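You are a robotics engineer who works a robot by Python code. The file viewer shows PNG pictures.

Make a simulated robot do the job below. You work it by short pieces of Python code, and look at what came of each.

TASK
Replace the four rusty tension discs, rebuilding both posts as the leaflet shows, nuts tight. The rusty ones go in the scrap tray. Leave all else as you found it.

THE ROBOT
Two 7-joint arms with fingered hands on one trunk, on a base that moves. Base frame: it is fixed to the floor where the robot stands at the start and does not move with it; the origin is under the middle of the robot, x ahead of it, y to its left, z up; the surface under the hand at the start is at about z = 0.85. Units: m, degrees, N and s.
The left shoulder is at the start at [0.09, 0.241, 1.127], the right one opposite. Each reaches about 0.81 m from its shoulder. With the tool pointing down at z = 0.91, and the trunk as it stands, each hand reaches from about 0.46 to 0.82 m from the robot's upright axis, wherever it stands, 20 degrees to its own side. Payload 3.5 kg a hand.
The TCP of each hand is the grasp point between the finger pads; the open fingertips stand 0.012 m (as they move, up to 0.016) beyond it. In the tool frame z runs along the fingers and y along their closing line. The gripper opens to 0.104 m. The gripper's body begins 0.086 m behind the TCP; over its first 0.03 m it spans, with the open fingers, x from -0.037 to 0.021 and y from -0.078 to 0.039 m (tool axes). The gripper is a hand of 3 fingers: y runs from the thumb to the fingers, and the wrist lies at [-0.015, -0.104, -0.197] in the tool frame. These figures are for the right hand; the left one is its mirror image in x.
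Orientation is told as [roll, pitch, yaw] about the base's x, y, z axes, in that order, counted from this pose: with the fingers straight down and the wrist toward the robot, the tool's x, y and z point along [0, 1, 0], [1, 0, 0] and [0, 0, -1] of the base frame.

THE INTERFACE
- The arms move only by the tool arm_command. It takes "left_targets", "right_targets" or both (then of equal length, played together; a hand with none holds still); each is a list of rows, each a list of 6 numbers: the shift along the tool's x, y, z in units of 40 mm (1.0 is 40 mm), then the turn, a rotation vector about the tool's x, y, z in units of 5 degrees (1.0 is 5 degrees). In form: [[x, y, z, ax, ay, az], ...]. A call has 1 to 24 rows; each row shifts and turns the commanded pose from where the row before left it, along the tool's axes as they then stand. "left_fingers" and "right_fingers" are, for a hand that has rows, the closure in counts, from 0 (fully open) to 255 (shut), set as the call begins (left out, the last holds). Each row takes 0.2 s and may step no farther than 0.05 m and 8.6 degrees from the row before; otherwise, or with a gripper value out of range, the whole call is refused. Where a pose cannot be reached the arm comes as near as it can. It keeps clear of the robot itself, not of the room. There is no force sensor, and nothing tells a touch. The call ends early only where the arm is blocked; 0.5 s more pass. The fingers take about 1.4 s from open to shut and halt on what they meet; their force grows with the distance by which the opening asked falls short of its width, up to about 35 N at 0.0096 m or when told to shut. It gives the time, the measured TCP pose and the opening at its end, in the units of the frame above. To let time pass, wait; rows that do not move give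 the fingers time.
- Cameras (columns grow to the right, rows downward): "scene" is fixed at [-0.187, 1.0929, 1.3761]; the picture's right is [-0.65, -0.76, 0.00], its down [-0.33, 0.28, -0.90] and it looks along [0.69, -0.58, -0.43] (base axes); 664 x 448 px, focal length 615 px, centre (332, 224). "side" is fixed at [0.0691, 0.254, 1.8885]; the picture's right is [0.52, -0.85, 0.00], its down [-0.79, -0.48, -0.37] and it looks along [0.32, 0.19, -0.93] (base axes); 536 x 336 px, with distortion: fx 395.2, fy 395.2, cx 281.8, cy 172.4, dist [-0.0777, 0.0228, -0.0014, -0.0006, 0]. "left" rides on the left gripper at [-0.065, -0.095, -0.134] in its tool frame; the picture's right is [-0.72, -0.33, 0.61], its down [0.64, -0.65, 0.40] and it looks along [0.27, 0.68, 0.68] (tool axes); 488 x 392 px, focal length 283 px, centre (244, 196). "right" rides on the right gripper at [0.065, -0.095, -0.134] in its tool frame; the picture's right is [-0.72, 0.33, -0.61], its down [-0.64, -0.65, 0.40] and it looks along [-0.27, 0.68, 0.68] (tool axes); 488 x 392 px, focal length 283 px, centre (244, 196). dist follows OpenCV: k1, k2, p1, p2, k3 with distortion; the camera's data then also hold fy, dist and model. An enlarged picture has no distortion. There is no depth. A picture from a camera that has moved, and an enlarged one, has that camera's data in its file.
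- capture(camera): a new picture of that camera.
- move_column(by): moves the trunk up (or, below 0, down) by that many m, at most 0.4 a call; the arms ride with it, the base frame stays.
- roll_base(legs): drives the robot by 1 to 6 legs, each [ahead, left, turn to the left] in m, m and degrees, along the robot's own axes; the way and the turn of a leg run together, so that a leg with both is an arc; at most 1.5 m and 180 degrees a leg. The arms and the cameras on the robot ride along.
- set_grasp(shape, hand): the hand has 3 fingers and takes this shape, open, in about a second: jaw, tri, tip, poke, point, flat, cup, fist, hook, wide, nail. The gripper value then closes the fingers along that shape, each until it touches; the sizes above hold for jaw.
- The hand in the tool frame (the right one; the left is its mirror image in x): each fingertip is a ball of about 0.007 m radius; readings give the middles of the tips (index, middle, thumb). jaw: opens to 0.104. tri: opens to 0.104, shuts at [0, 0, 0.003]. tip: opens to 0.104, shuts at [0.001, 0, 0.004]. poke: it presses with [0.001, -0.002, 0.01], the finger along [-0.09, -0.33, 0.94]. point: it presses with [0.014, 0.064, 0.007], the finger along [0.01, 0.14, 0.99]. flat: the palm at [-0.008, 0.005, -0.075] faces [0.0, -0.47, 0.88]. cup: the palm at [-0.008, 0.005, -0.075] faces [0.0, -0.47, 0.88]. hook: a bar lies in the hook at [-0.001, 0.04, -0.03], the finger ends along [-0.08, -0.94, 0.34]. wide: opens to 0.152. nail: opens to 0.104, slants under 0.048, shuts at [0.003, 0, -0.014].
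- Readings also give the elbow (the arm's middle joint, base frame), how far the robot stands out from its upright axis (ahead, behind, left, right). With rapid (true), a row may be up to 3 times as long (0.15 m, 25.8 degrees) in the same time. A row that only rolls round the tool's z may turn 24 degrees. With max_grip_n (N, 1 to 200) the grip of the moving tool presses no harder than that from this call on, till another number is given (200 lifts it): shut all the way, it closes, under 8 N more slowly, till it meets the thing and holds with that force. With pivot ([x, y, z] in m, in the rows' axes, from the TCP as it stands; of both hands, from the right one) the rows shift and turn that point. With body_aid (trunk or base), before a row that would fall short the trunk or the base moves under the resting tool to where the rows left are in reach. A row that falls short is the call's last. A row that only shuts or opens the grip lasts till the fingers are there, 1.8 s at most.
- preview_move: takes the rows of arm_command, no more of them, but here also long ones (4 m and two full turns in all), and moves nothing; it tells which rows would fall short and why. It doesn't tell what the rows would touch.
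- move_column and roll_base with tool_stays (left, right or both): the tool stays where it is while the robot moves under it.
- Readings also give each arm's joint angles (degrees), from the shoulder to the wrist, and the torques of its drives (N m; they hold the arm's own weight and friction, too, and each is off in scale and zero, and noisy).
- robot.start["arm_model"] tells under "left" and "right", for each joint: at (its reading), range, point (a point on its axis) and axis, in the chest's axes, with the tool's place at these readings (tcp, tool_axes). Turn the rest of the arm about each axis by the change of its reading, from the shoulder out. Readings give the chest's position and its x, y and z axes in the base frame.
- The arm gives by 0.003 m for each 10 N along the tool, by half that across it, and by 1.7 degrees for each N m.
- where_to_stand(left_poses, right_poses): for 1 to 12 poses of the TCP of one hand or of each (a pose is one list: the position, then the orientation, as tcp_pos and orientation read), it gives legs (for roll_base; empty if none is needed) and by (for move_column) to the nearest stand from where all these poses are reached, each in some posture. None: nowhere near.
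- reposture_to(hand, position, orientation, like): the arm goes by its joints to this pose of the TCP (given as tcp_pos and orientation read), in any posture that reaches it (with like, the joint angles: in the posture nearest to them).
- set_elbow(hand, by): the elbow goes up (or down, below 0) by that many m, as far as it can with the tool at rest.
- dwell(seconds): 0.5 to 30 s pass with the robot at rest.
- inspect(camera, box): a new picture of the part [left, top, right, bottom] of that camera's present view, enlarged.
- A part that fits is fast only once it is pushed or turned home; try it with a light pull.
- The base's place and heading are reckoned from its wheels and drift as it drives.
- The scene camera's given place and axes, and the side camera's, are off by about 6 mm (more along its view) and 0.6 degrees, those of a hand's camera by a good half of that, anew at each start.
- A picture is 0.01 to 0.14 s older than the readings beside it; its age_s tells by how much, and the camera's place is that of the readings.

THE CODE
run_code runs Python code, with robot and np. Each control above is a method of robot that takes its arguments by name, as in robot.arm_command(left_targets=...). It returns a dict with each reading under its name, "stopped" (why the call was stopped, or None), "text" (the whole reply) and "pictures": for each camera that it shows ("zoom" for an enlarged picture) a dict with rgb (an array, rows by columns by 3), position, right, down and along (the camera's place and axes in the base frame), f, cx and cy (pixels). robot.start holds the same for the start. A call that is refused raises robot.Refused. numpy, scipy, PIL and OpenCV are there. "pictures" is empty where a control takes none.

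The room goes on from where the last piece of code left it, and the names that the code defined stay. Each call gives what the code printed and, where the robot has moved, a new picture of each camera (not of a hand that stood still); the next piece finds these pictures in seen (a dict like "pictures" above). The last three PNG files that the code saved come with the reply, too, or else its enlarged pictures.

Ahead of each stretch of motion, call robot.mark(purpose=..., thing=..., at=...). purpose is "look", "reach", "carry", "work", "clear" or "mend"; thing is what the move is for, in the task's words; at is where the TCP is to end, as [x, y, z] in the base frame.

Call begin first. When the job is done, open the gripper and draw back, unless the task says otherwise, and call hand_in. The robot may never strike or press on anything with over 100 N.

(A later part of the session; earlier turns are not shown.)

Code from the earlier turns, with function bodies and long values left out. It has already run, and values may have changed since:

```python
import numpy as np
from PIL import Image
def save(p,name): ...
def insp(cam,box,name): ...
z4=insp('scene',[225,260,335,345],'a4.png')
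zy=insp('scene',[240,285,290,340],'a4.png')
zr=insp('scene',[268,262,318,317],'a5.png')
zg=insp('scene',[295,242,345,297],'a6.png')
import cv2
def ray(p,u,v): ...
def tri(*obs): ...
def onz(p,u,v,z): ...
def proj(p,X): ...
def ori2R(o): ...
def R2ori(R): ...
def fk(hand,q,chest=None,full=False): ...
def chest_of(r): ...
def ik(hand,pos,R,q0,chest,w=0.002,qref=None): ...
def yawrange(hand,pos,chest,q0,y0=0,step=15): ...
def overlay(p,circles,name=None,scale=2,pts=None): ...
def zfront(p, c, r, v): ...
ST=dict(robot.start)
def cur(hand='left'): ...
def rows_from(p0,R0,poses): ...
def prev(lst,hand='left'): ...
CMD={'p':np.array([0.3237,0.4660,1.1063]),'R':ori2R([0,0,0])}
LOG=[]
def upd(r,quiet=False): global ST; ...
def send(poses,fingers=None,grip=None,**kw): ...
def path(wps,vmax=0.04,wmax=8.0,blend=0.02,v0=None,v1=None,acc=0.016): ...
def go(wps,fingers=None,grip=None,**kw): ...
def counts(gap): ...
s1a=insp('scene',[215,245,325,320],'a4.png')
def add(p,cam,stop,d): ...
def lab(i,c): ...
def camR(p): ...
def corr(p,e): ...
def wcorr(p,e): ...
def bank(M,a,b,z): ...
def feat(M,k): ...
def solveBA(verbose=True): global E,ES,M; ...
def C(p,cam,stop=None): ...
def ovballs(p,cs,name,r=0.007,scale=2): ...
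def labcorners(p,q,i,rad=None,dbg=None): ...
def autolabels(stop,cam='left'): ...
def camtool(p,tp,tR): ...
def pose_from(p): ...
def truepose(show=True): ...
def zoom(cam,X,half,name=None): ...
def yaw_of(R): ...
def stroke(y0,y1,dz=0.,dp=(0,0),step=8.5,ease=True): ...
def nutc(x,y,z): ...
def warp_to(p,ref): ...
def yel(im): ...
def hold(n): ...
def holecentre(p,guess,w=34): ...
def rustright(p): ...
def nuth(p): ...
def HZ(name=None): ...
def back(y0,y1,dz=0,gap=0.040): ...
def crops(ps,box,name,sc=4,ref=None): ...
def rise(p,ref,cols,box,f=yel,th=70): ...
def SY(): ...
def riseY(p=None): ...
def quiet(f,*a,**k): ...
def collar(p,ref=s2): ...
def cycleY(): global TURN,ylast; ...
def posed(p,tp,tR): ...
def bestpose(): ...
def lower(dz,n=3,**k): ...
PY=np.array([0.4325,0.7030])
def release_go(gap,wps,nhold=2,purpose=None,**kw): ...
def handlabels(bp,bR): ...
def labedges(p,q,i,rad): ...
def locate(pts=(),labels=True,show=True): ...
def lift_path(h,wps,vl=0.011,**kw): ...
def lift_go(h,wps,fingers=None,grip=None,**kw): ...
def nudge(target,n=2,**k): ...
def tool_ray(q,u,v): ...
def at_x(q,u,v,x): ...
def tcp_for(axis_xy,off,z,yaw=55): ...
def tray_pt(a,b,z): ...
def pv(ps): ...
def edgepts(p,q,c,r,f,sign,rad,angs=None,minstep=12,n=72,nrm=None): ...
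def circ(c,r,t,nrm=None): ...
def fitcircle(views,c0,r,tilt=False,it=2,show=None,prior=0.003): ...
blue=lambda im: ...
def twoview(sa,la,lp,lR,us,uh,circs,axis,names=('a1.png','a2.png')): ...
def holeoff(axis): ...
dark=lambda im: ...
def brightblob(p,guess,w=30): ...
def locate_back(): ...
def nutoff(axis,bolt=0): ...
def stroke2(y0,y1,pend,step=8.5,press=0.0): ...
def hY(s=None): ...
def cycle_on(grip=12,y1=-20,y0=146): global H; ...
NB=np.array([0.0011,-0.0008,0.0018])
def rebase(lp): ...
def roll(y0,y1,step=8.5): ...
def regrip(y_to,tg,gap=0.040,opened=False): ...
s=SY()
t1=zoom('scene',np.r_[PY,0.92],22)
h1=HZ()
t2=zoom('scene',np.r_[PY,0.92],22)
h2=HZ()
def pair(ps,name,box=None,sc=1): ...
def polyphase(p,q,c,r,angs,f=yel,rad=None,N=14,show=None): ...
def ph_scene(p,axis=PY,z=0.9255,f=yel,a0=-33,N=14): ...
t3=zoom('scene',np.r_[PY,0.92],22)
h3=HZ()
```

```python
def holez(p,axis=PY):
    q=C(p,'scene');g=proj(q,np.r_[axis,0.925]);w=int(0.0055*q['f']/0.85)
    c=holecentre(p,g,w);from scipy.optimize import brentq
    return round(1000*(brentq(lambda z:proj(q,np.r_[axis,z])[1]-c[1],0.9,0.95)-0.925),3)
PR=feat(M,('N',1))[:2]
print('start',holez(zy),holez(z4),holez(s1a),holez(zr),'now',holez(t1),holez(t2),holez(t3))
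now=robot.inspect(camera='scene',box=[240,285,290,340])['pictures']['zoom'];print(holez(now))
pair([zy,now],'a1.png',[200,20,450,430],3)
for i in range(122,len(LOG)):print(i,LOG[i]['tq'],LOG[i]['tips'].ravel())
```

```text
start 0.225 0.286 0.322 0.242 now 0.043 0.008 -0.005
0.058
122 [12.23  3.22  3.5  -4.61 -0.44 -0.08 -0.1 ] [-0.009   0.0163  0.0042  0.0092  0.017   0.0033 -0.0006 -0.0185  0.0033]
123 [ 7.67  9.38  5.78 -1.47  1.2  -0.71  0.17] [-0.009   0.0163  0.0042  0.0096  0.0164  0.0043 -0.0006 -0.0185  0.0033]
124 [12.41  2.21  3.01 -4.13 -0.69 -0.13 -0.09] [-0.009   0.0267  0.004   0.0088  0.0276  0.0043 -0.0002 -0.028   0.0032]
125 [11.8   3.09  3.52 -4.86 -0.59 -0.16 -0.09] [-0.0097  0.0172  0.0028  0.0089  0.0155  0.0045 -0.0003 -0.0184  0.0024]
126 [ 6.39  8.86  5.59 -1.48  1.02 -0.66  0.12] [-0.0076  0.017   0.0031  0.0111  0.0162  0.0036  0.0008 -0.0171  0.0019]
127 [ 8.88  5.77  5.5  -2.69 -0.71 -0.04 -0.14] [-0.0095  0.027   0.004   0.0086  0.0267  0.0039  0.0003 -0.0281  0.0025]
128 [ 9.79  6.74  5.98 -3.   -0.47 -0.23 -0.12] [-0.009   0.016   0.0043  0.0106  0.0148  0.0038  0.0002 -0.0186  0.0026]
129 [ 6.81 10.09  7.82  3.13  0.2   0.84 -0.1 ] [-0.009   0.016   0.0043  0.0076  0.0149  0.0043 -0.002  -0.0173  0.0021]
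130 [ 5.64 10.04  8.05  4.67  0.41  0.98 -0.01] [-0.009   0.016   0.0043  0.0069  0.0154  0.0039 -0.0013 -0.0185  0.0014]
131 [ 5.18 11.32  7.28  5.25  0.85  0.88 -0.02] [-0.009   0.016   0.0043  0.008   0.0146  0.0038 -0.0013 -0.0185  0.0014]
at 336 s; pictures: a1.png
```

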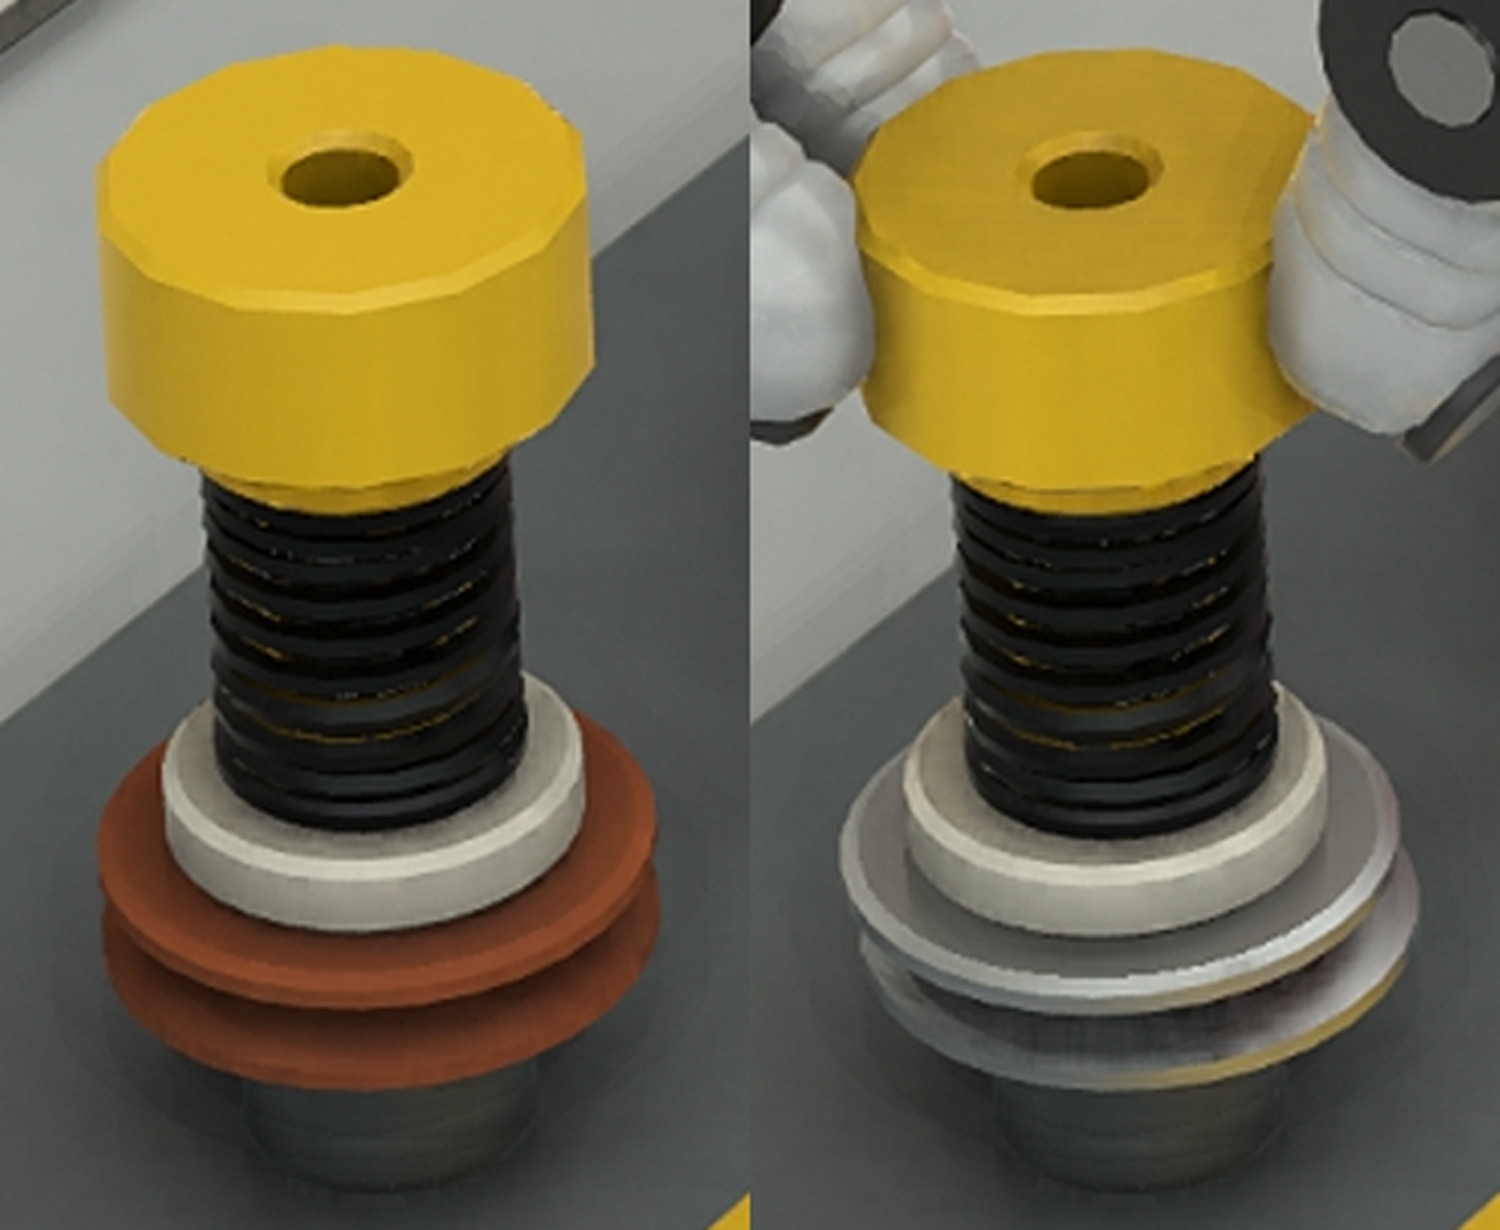

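```python
def ph_hand(p,axis=PY,z=0.9255,f=yel):
    lp,lR=locate(show=False);y=yaw_of(lR)
    return polyphase(p,posed(p,lp,lR),np.r_[axis,z],0.0134,np.arange(y+34-50,y+34+50,1.),f=f)
h3b=zoom('left',np.r_[PY,0.92],40);print('hand',ph_hand(h3b),'scene',ph_scene(t3))
send(stroke(32,12,step=7,ease=False));t4=zoom('scene',np.r_[PY,0.92],22);h4=zoom('left',np.r_[PY,0.92],40);print('hand',ph_hand(h4),'scene',ph_scene(t4),holez(t4))
pair([t3,t4],'a1.png',[130,60,530,400],2);pair([h3b,h4],'a2.png',None,1.5)
```

```text
hand (np.float64(3.0), np.float64(0.27), np.float64(1.98), 100) scene (np.float64(2.2), np.float64(0.28), np.float64(1.82), 90)
#132 t 336.7 stopped None | cmd [0.4314 0.7038 0.922 ] [ 0.  0. 12.] meas [0.4323 0.7045 0.9242] [0.5, -0.3, 12.5] err mm [0.9 0.7 2.2]
   gap 0.0175 tips [[-0.0089, 0.016, 0.0038], [0.008, 0.0146, 0.0038], [-0.001, -0.0191, 0.0029]] q [-13.0, 79.5, 38.9, 68.8, 85.9, -63.5, -17.3] tq [6.32, 11.38, 7.32, 5.05, 1.15, 0.77, -0.15]
hand (np.float64(12.2), np.float64(0.23), np.float64(2.0), 100) scene (np.float64(12.5), np.float64(0.48), np.float64(2.1), 84) -0.006
at 337 s; pictures: scene, left, side, a1.png, a2.png
```

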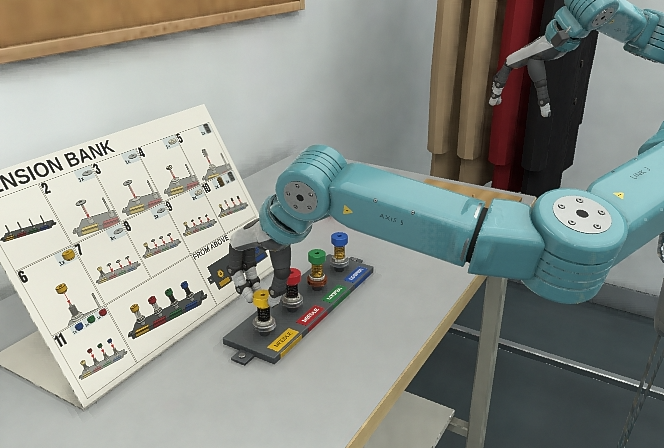

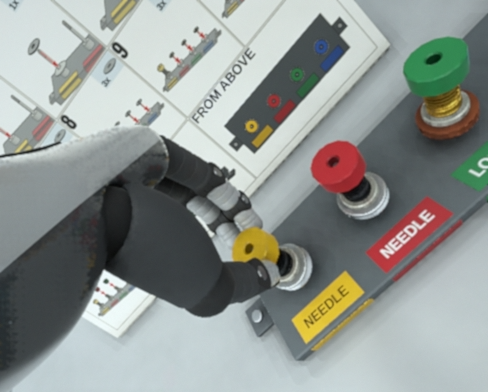

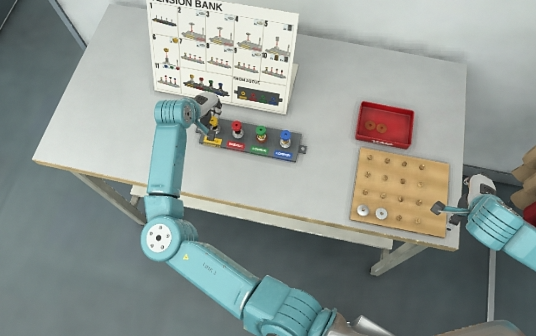

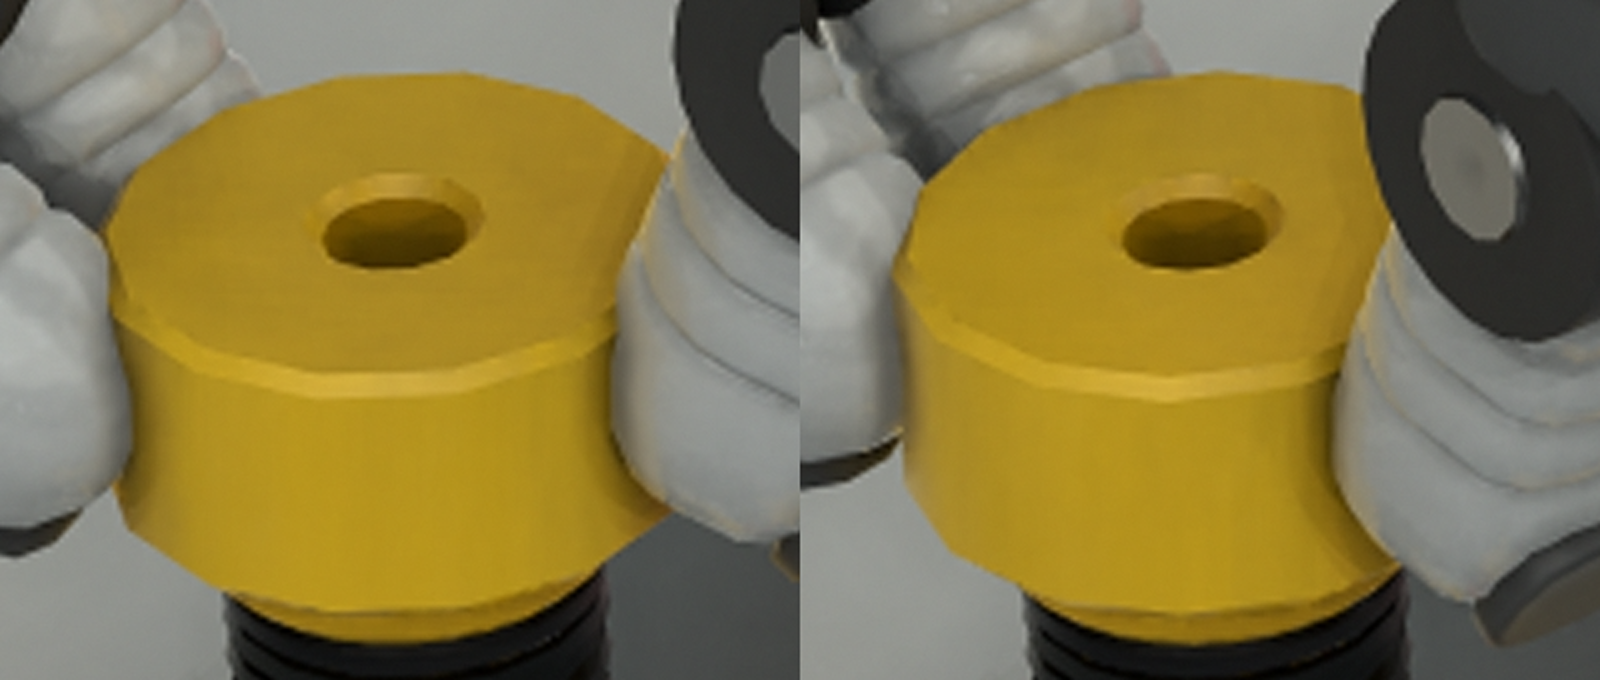

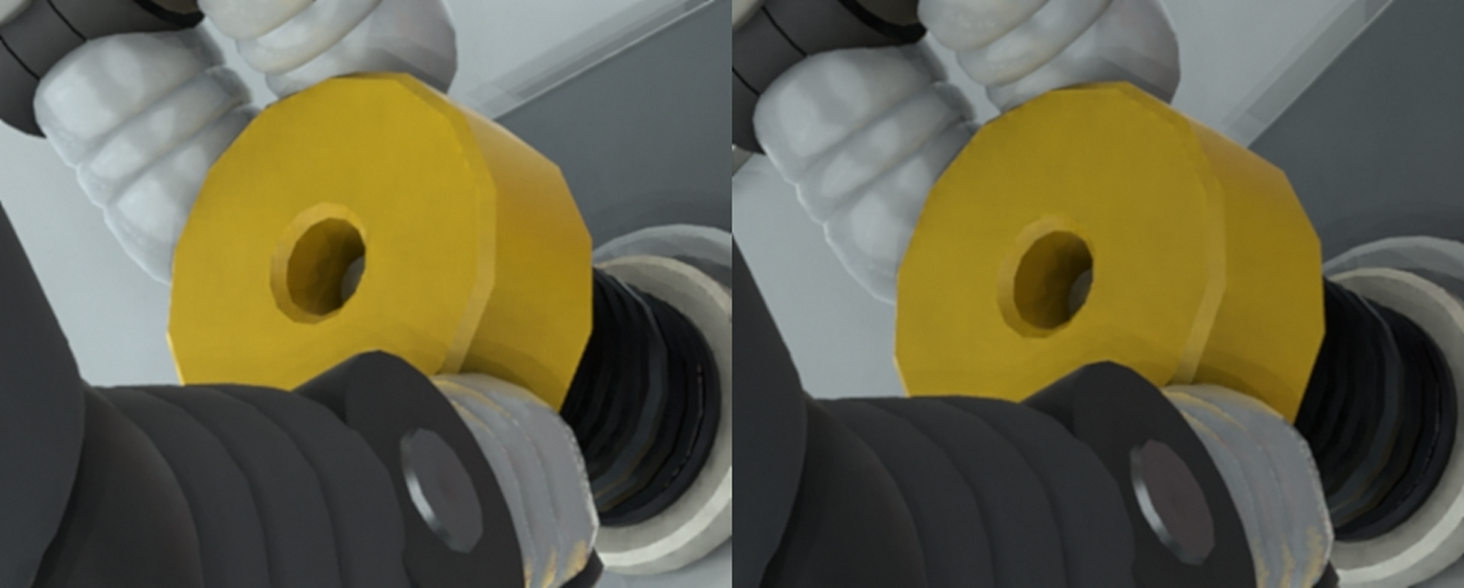

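```python
send(stroke(12,-8,step=7,ease=False));t5=zoom('scene',np.r_[PY,0.92],22);h5=zoom('left',np.r_[PY,0.92],40);print('hand',ph_hand(h5),'scene',ph_scene(t5))
pair([t4,t5],'a1.png',[130,60,530,400],2);pair([h4,h5],'a2.png',None,1.5)
```

```text
#133 t 337.6 stopped None | cmd [0.4314 0.7038 0.922 ] [ 0.  0. -8.] meas [0.4324 0.7031 0.9249] [0.3, -0.1, -7.6] err mm [ 1.  -0.7  2.9]
   gap 0.018 tips [[-0.0089, 0.016, 0.0038], [0.0109, 0.014, 0.0035], [-0.0031, -0.0176, 0.0031]] q [-12.6, 92.5, 18.3, 52.6, 123.6, -61.5, -52.5] tq [5.57, 11.86, 7.01, 2.17, 1.34, -0.45, -0.11]
hand (np.float64(24.2), np.float64(0.14), np.float64(1.9), 100) scene (np.float64(23.5), np.float64(0.09), np.float64(1.72), 56)
at 338 s; pictures: scene, left, side, a1.png, a2.png
```

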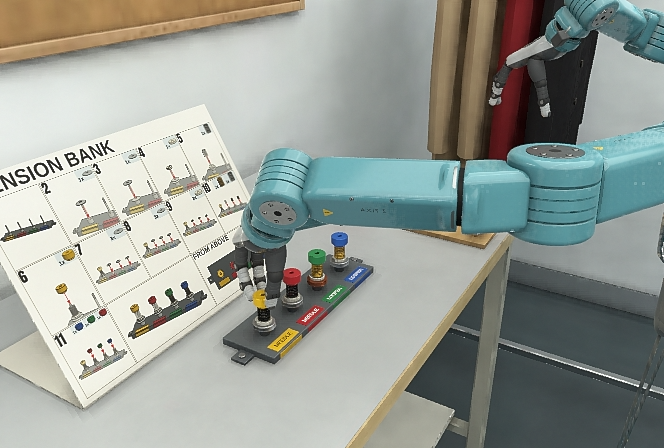

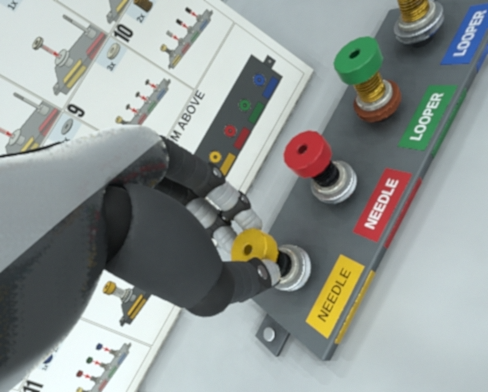

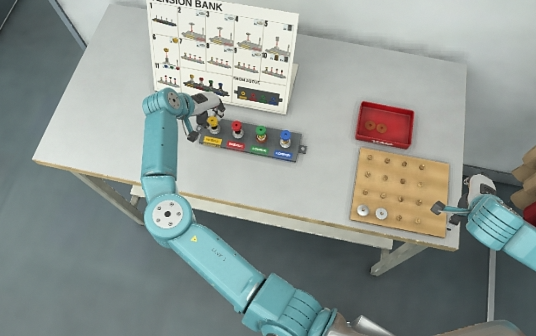

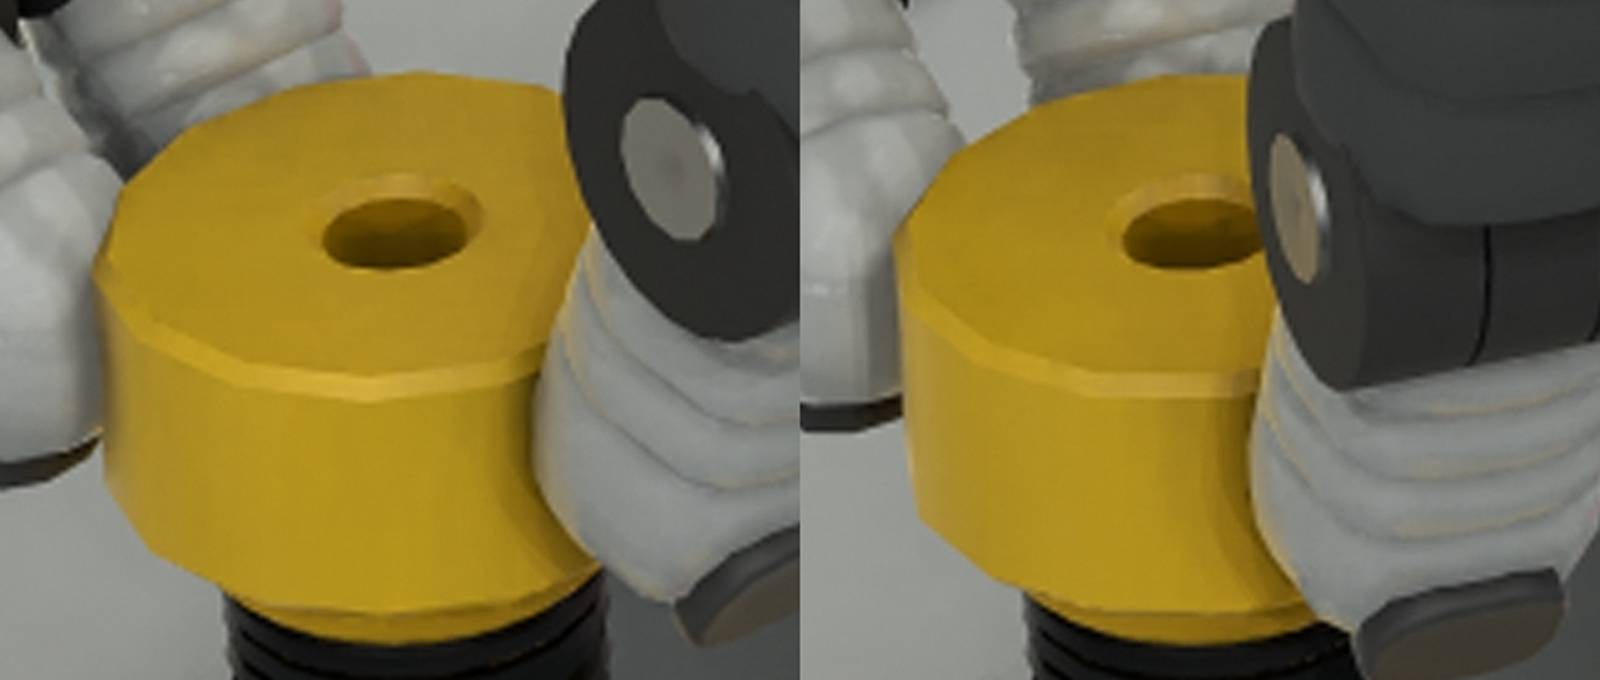

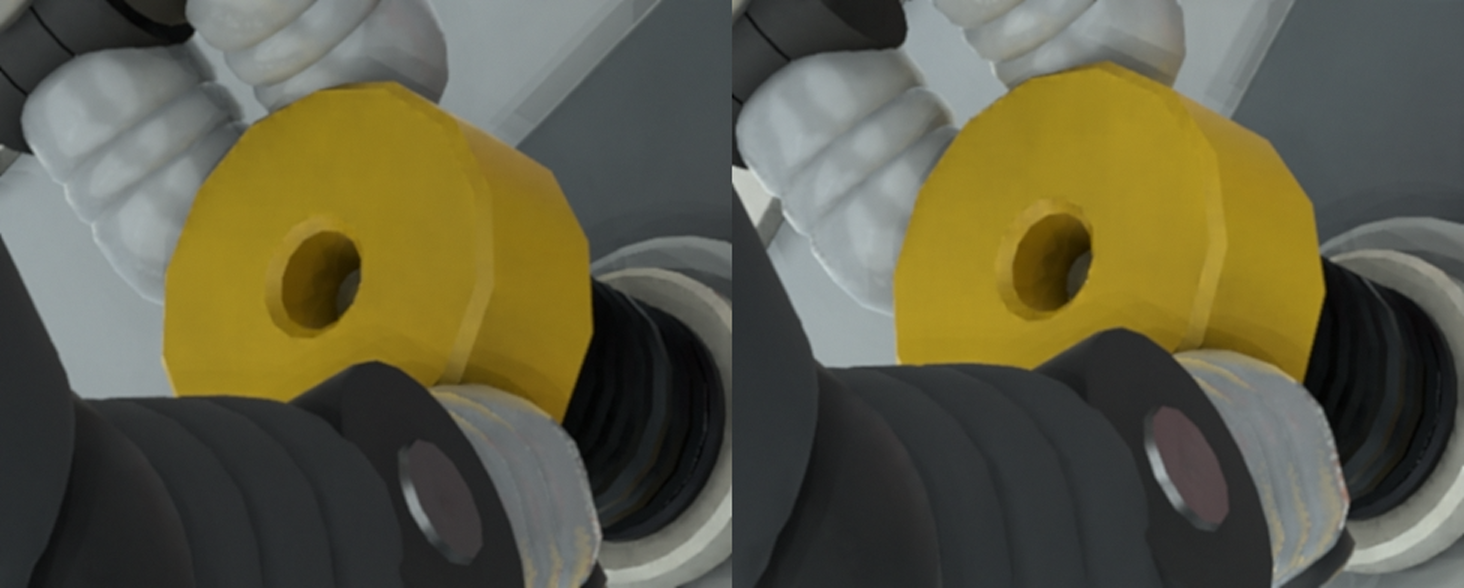

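```python
send(stroke(-8,-22,step=7,ease=False));t6=zoom('scene',np.r_[PY,0.92],22);h6=zoom('left',np.r_[PY,0.92],40);print('hand',ph_hand(h6))
pair([t5,t6],'a1.png',[130,60,530,400],2);pair([h5,h6],'a2.png',None,1.5)
```

```text
#134 t 338.5 stopped None | cmd [0.4314 0.7038 0.922 ] [  0.   0. -22.] meas [0.4317 0.7028 0.9239] [0.3, -0.2, -21.2] err mm [ 0.3 -1.   1.9]
   gap 0.0172 tips [[-0.0079, 0.0168, 0.0038], [0.0109, 0.014, 0.0035], [-0.0037, -0.0167, 0.0019]] q [-41.2, 103.8, 24.6, 35.0, 155.7, -70.5, -79.3] tq [6.85, 8.54, 5.16, -0.53, 0.88, -0.85, -0.18]
hand (np.float64(18.0), np.float64(0.24), np.float64(1.77), 100)
at 339 s; pictures: scene, left, side, a1.png, a2.png
```

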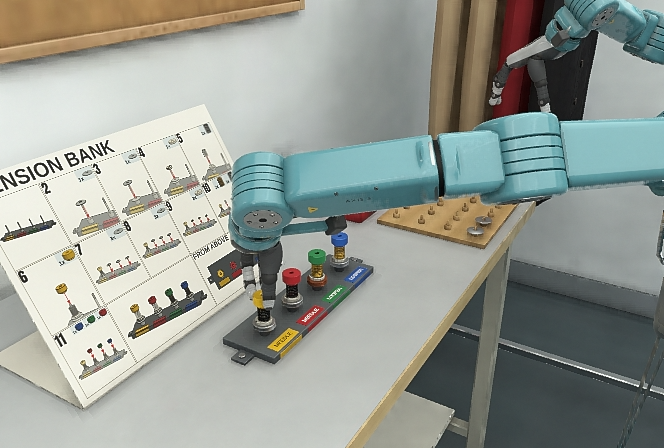

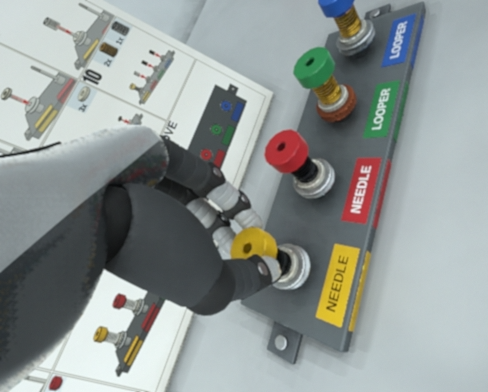

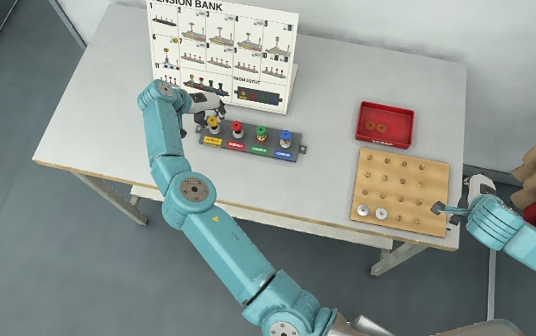

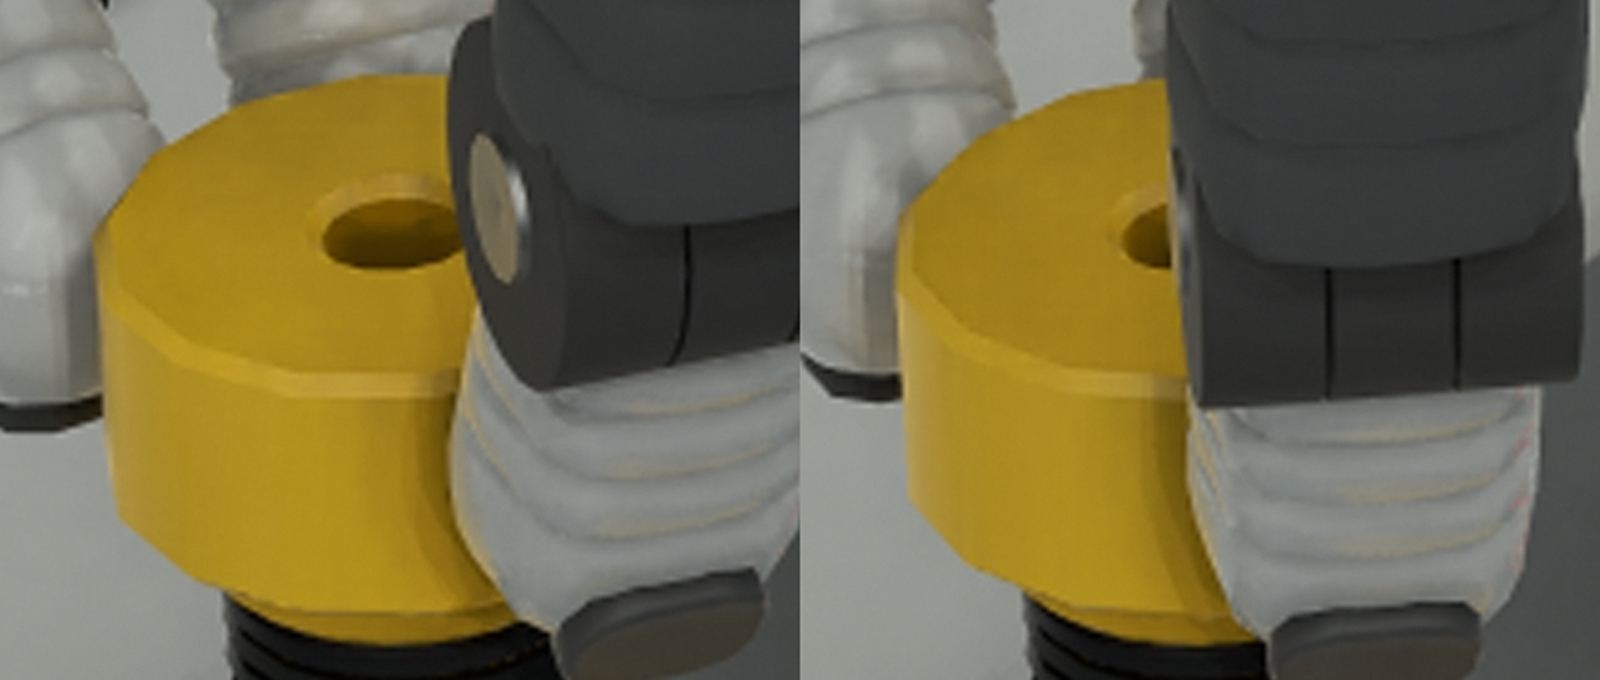

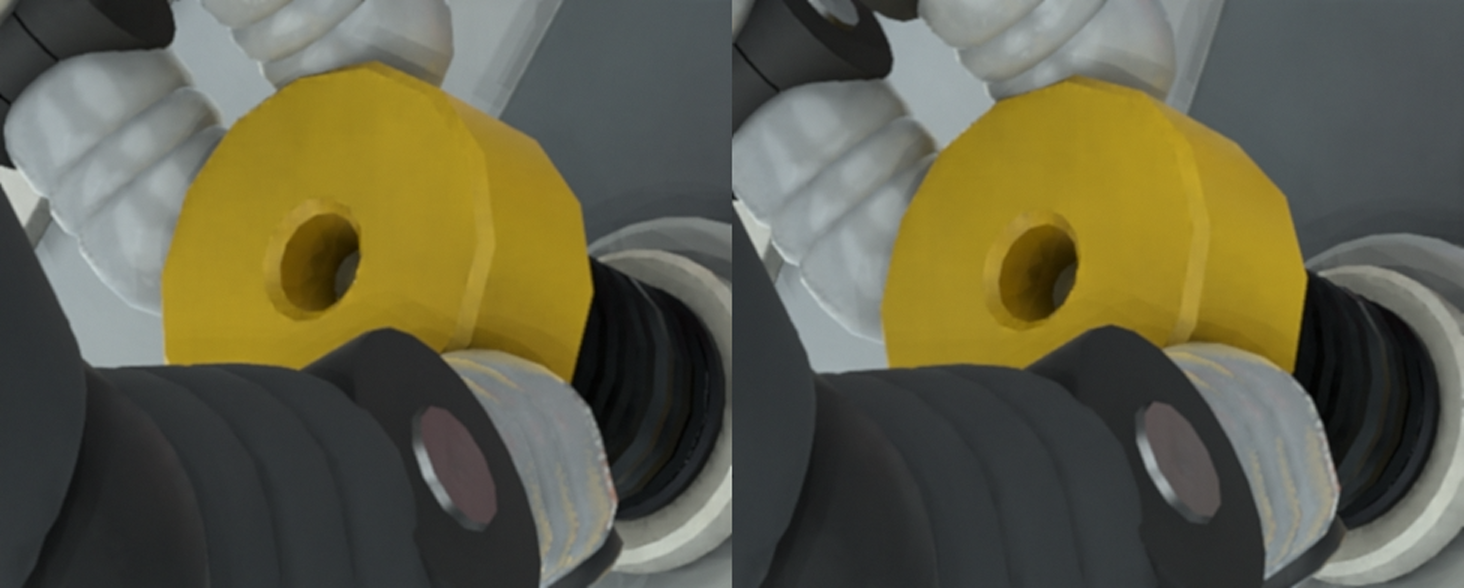

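```python
robot.mark(purpose='clear',thing='yellow nut',at=[0.4325,0.703,0.924])
send(hold(1),fingers=counts(0.042))
h7=zoom('left',np.r_[PY,0.92],40);print('after release',ph_hand(h7));lp,lR=locate()
PG=feat(M,('N',2))[:2]+[0.0001,0];print(PG)
robot.mark(purpose='reach',thing='green nut',at=[float(PG[0]),float(PG[1]),0.9238])
c=CMD['p'].copy();t=np.r_[PG,0.9238]-NB;Rg=ori2R([0,0,-75])
ps=path([(c+[0,0,0.042],-24,0.018),(t+[0,0,0.042],-73,0.018),(t+[0,0,0.006],-75)],vmax=0.03,v1=0.006)+[(t+[0,0,z],Rg) for z in(0.002,0)]
print(len(ps),pv(ps))
```

```text
#135 t 339.9 stopped None | cmd [0.4314 0.7038 0.922 ] [  0.   0. -22.] meas [0.4322 0.7015 0.9238] [0.2, -0.2, -22.1] err mm [ 0.8 -2.3  1.8]
   gap 0.0426 tips [[-0.008, 0.0278, 0.004], [0.009, 0.0284, 0.0046], [0.001, -0.0307, 0.003]] q [-41.3, 103.9, 24.8, 35.1, 155.7, -70.9, -79.7] tq [6.78, 7.63, 4.87, -3.82, 0.45, 0.05, -0.03]
after release (np.float64(19.0), np.float64(0.06), np.float64(1.95), 100)
   located [0.4324 0.7007 0.9238] [  0.2   -0.08 -22.22] sd mm [0.13 0.07 0.2 ] edges 16 rms 0.16 loc-cmd mm [ 0.98 -3.08  1.8 ]
[0.4791 0.5706]
13 every row is in reach
at 340 s; pictures: scene, left, side, 724_zoom.png, 725_zoom.png, 726_zoom.png
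```

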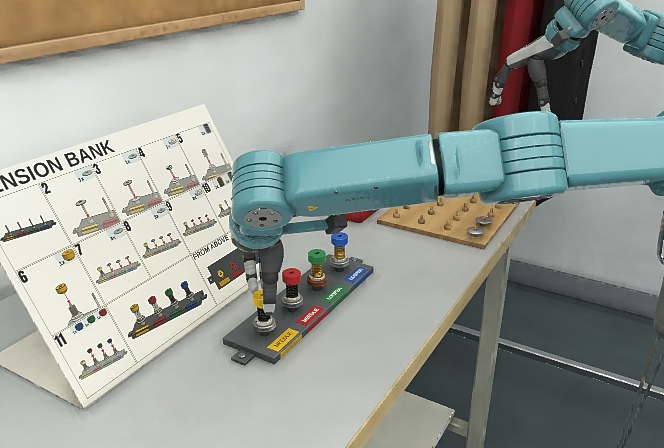

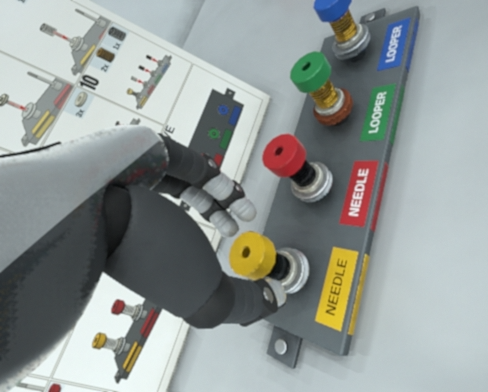

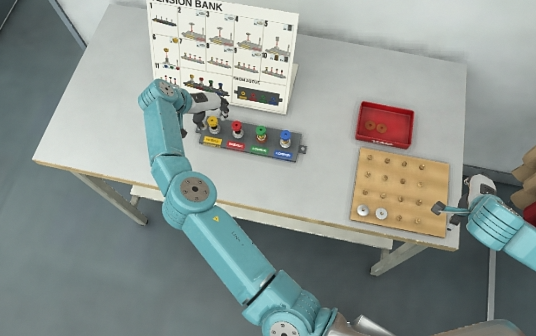

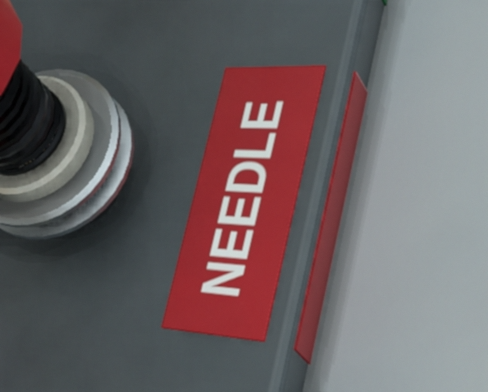

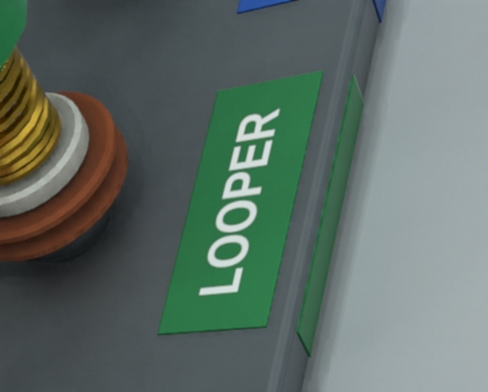

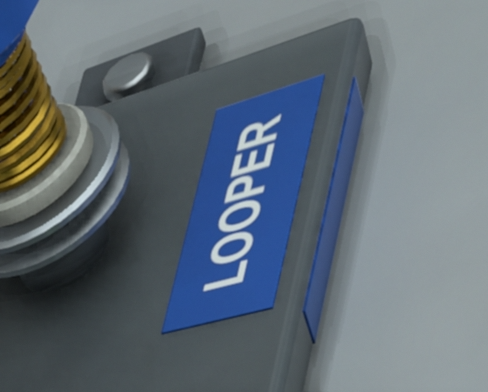

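```python
CMD['p']=CMD['p']+[0,-0.0015,0]
def SG(): return zoom('scene',np.r_[PG,0.905],50)
g0=SG()
c=CMD['p'].copy()
ps=path([(c+[0,0,0.042],-24,0.018),(t+[0,0,0.042],-73,0.018),(t+[0,0,0.006],-75)],vmax=0.03,v1=0.006)+[(t+[0,0,z],Rg) for z in(0.002,0)]
send(ps,fingers=counts(0.040));print(ST['left_elbow'])
lp,lR=locate();print('nut top in tool',lR.T@(np.r_[PG,0.9258]-lp))
g1=SG();save(g1,'a1.png');la=HZ('a2.png')
print(pv(stroke(-75,170,step=12)))
```

```text
#136 t 342.8 stopped None | cmd [0.478  0.5714 0.922 ] [  0.   0. -75.] meas [0.4789 0.5704 0.9232] [0.0, 0.0, -75.1] err mm [ 0.9 -1.   1.2]
   gap 0.0407 tips [[-0.0087, 0.0264, 0.0042], [0.0091, 0.0272, 0.0034], [-0.0003, -0.0277, 0.0036]] q [-62.2, 119.4, 43.4, 30.7, 156.4, -95.3, -112.0] tq [11.18, 2.07, 4.03, -3.13, 0.43, -0.21, -0.04]
[0.254, 0.4915, 1.1486]
   located [0.4787 0.5707 0.9234] [ -0.06   0.1  -75.27] sd mm [0.1  0.08 0.14] edges 12 rms 0.24 loc-cmd mm [ 0.7  -0.65  1.37]
nut top in tool [ 0.0003  0.0002 -0.0024]
every row is in reach
at 343 s; pictures: scene, left, side, a1.png, a2.png
```

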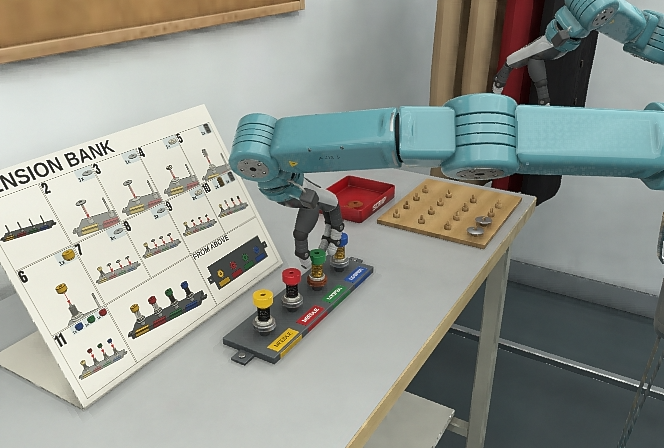

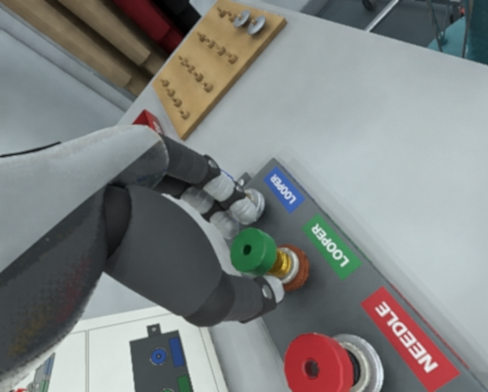

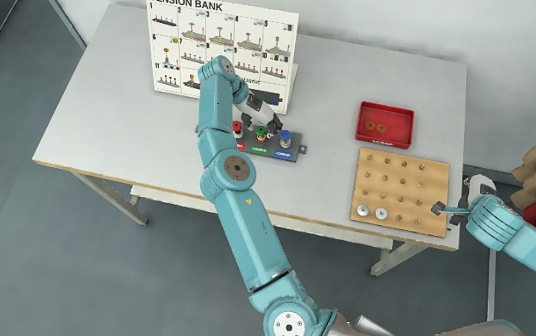

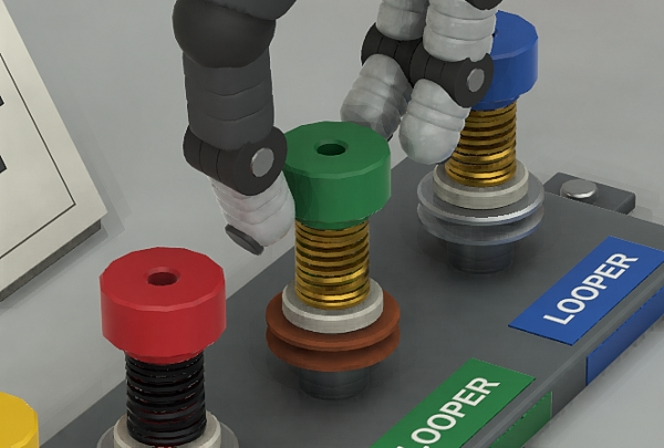

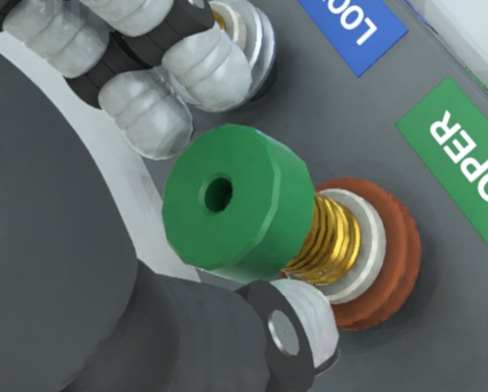

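```python
robot.mark(purpose='work',thing='green nut',at=[float(PG[0]),float(PG[1]),0.928])
def holez(p,axis):
    q=C(p,'scene');g=proj(q,np.r_[axis,0.925+GH*0.001]);w=int(0.0052*q['f']/0.95)
    c=holecentre(p,g,w);from scipy.optimize import brentq
    return round(1000*(brentq(lambda z:proj(q,np.r_[axis,z])[1]-c[1],0.9,0.95)-0.925),3)
GH=0;Z0=holez(g1,PG);print(Z0,holez(g0,PG),holez(zg,PG))
send(hold(1),fingers=255,grip=22)
send(stroke(-75,170,step=11.5));print(ST['left_elbow'])
g2=SG();save(g2,'a1.png');la=HZ('a2.png')
```

```text
0.298 0.323 0.299
#137 t 344.2 stopped None | cmd [0.478  0.5714 0.922 ] [  0.   0. -75.] meas [0.4789 0.5704 0.923 ] [0.0, 0.0, -75.1] err mm [ 0.9 -1.   1. ]
   gap 0.0219 tips [[-0.0083, 0.0154, 0.0045], [0.0083, 0.0157, 0.0034], [-0.0002, -0.0192, 0.0021]] q [-62.2, 119.3, 43.4, 30.8, 156.4, -95.2, -111.9] tq [10.79, 2.08, 4.28, -4.03, 0.36, -0.32, -0.11]
#138 t 349.5 stopped None | cmd [0.478  0.5714 0.922 ] [  0.   0. 170.] meas [0.4775 0.57   0.9259] [-0.2, -0.1, 170.0] err mm [-0.5 -1.4  3.9]
   gap 0.0185 tips [[-0.0083, 0.0148, 0.0044], [0.0091, 0.0138, 0.0037], [-0.0002, -0.0192, 0.0021]] q [-63.0, 137.6, 35.7, 35.1, 115.6, -109.6, 150.9] tq [12.8, 1.52, 3.23, -4.16, -0.18, -0.28, -0.04]
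[0.323, 0.4321, 1.164]
at 349 s; pictures: scene, left, side, a1.png, a2.png
```

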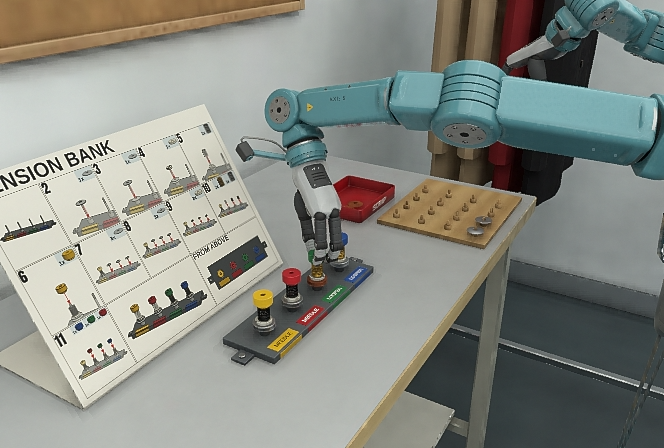

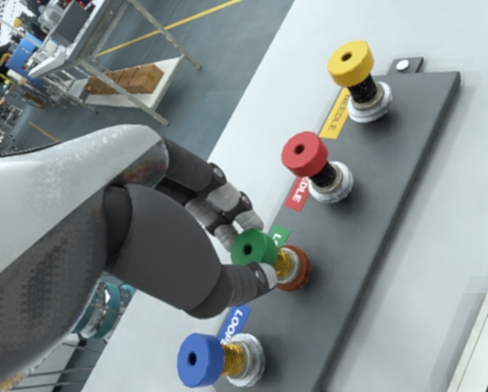

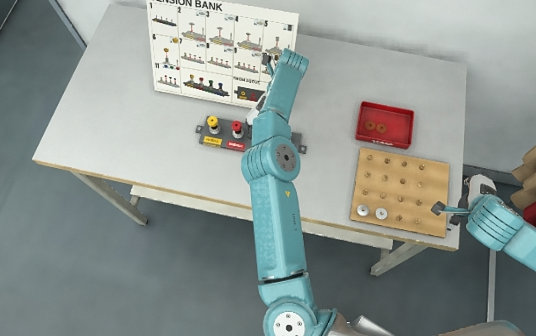

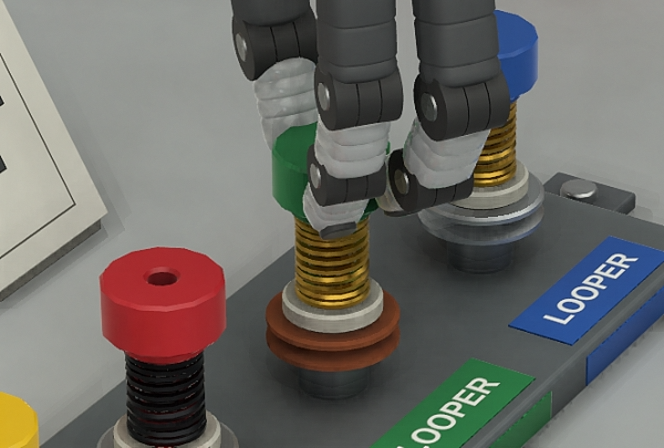

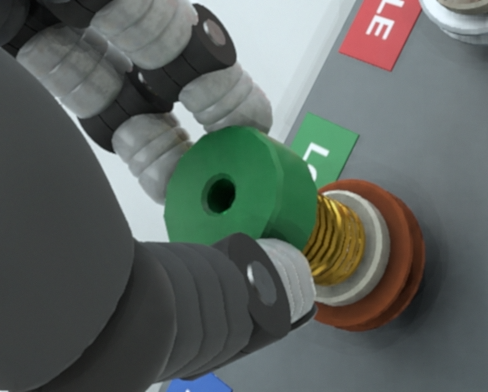

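```python
def regripG(y_to,tg,gap=0.039,step=14):
    yc=yaw_of(CMD['R']);c=CMD['p'].copy();ps=hold(2)
    if np.linalg.norm(tg-c)>0.0003:
        ps.append((tg,CMD['R']));CMD['p']=tg
    ps+=stroke(yc,y_to,step=step);CMD['p']=c
    assert len(ps)<=24,len(ps)
    return send(ps,fingers=counts(gap))
TG=245.
def prepG():
    global GH
    GH=TG/360
    quiet(regripG,-75,np.r_[PG,0.9238+GH*0.001]-NB)
    lp,lR=locate(show=False);o=lR.T@(np.r_[PG,0.9258+GH*0.001]-lp);g=SG();h=holez(g,PG)-Z0
    print('turned',TG,'expected',round(GH,2),'rise',round(h,2),'nut in tool mm',np.round(o*1000,1));save(g,'a1.png')
    return abs(h-GH)<0.3 and np.linalg.norm(o[:2])<0.0025 and abs(o[2]+0.002)<0.002
for k in range(4):
    if not prepG():break
    quiet(send,hold(1),fingers=255,grip=12)
    quiet(send,stroke(-75,170,step=11.5));TG+=245
    print('  gap',ST['left_finger_gap'])
la=HZ('a2.png')
```

```text
turned 245.0 expected 0.68 rise 0.7 nut in tool mm [ 0.2 -0.2 -1.2]
  gap 0.0203
turned 490.0 expected 1.36 rise 1.32 nut in tool mm [ 0.5 -0.6 -1.8]
  gap 0.0234
turned 735.0 expected 2.04 rise 2.0 nut in tool mm [ 0.4  0.1 -2. ]
  gap 0.0201
turned 980.0 expected 2.72 rise 2.67 nut in tool mm [ 1.   0.5 -2.6]
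  gap 0.0212
at 400 s; pictures: scene, side, a1.png, a2.png
```

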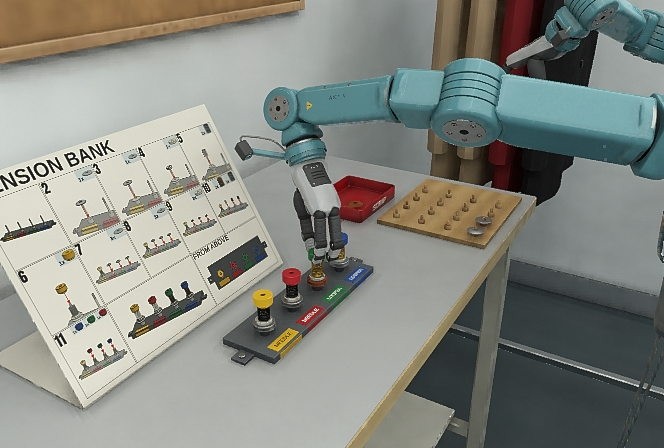

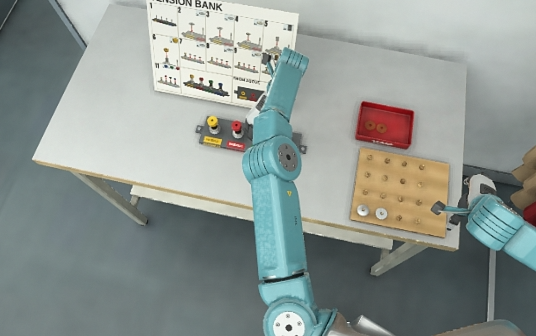

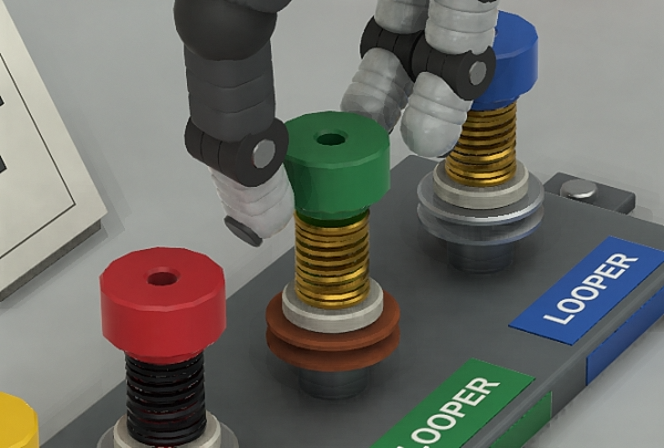

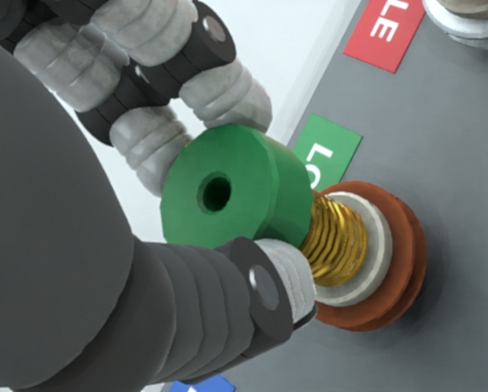

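```python
ok=prepG();assert ok
send(hold(1),fingers=255,grip=12)
ps=stroke(-75,174,step=12.5);print(len(ps),pv(ps))
ps+=[(ps[-1][0]+[0,0,z],ps[-1][1]) for z in(0.0015,0.0035)]
send(ps);TG+=249
g2=SG();save(g2,'a1.png');la=HZ('a2.png')
```

```text
turned 1225.0 expected 3.4 rise 3.35 nut in tool mm [ 1.  -0.7 -2.4]
#152 t 407.8 stopped None | cmd [0.478  0.5714 0.9254] [  0.   0. -75.] meas [0.478  0.5701 0.9265] [-0.3, 0.1, -74.5] err mm [-0.  -1.3  1.1]
   gap 0.0231 tips [[-0.008, 0.0161, 0.0035], [0.0088, 0.017, 0.0038], [-0.0003, -0.0195, 0.0029]] q [80.6, 58.2, -27.4, 31.7, 82.5, -112.8, -100.7] tq [11.39, 3.38, 3.65, 4.3, 0.47, -0.18, -0.05]
22 every row is in reach
#153 t 413.3 stopped None | cmd [0.478  0.5714 0.9289] [  0.   0. 174.] meas [0.4785 0.5704 0.9309] [0.1, 0.0, 174.1] err mm [ 0.5 -1.   2. ]
   gap 0.0199 tips [[-0.0088, 0.0158, 0.004], [0.0089, 0.0165, 0.0044], [-0.0001, -0.0196, 0.0038]] q [-62.8, 141.9, 22.0, 28.7, 129.6, -110.0, 148.6] tq [15.12, 1.78, 2.07, -4.99, -0.42, -0.71, -0.09]
at 413 s; pictures: scene, left, side, a1.png, a2.png
```

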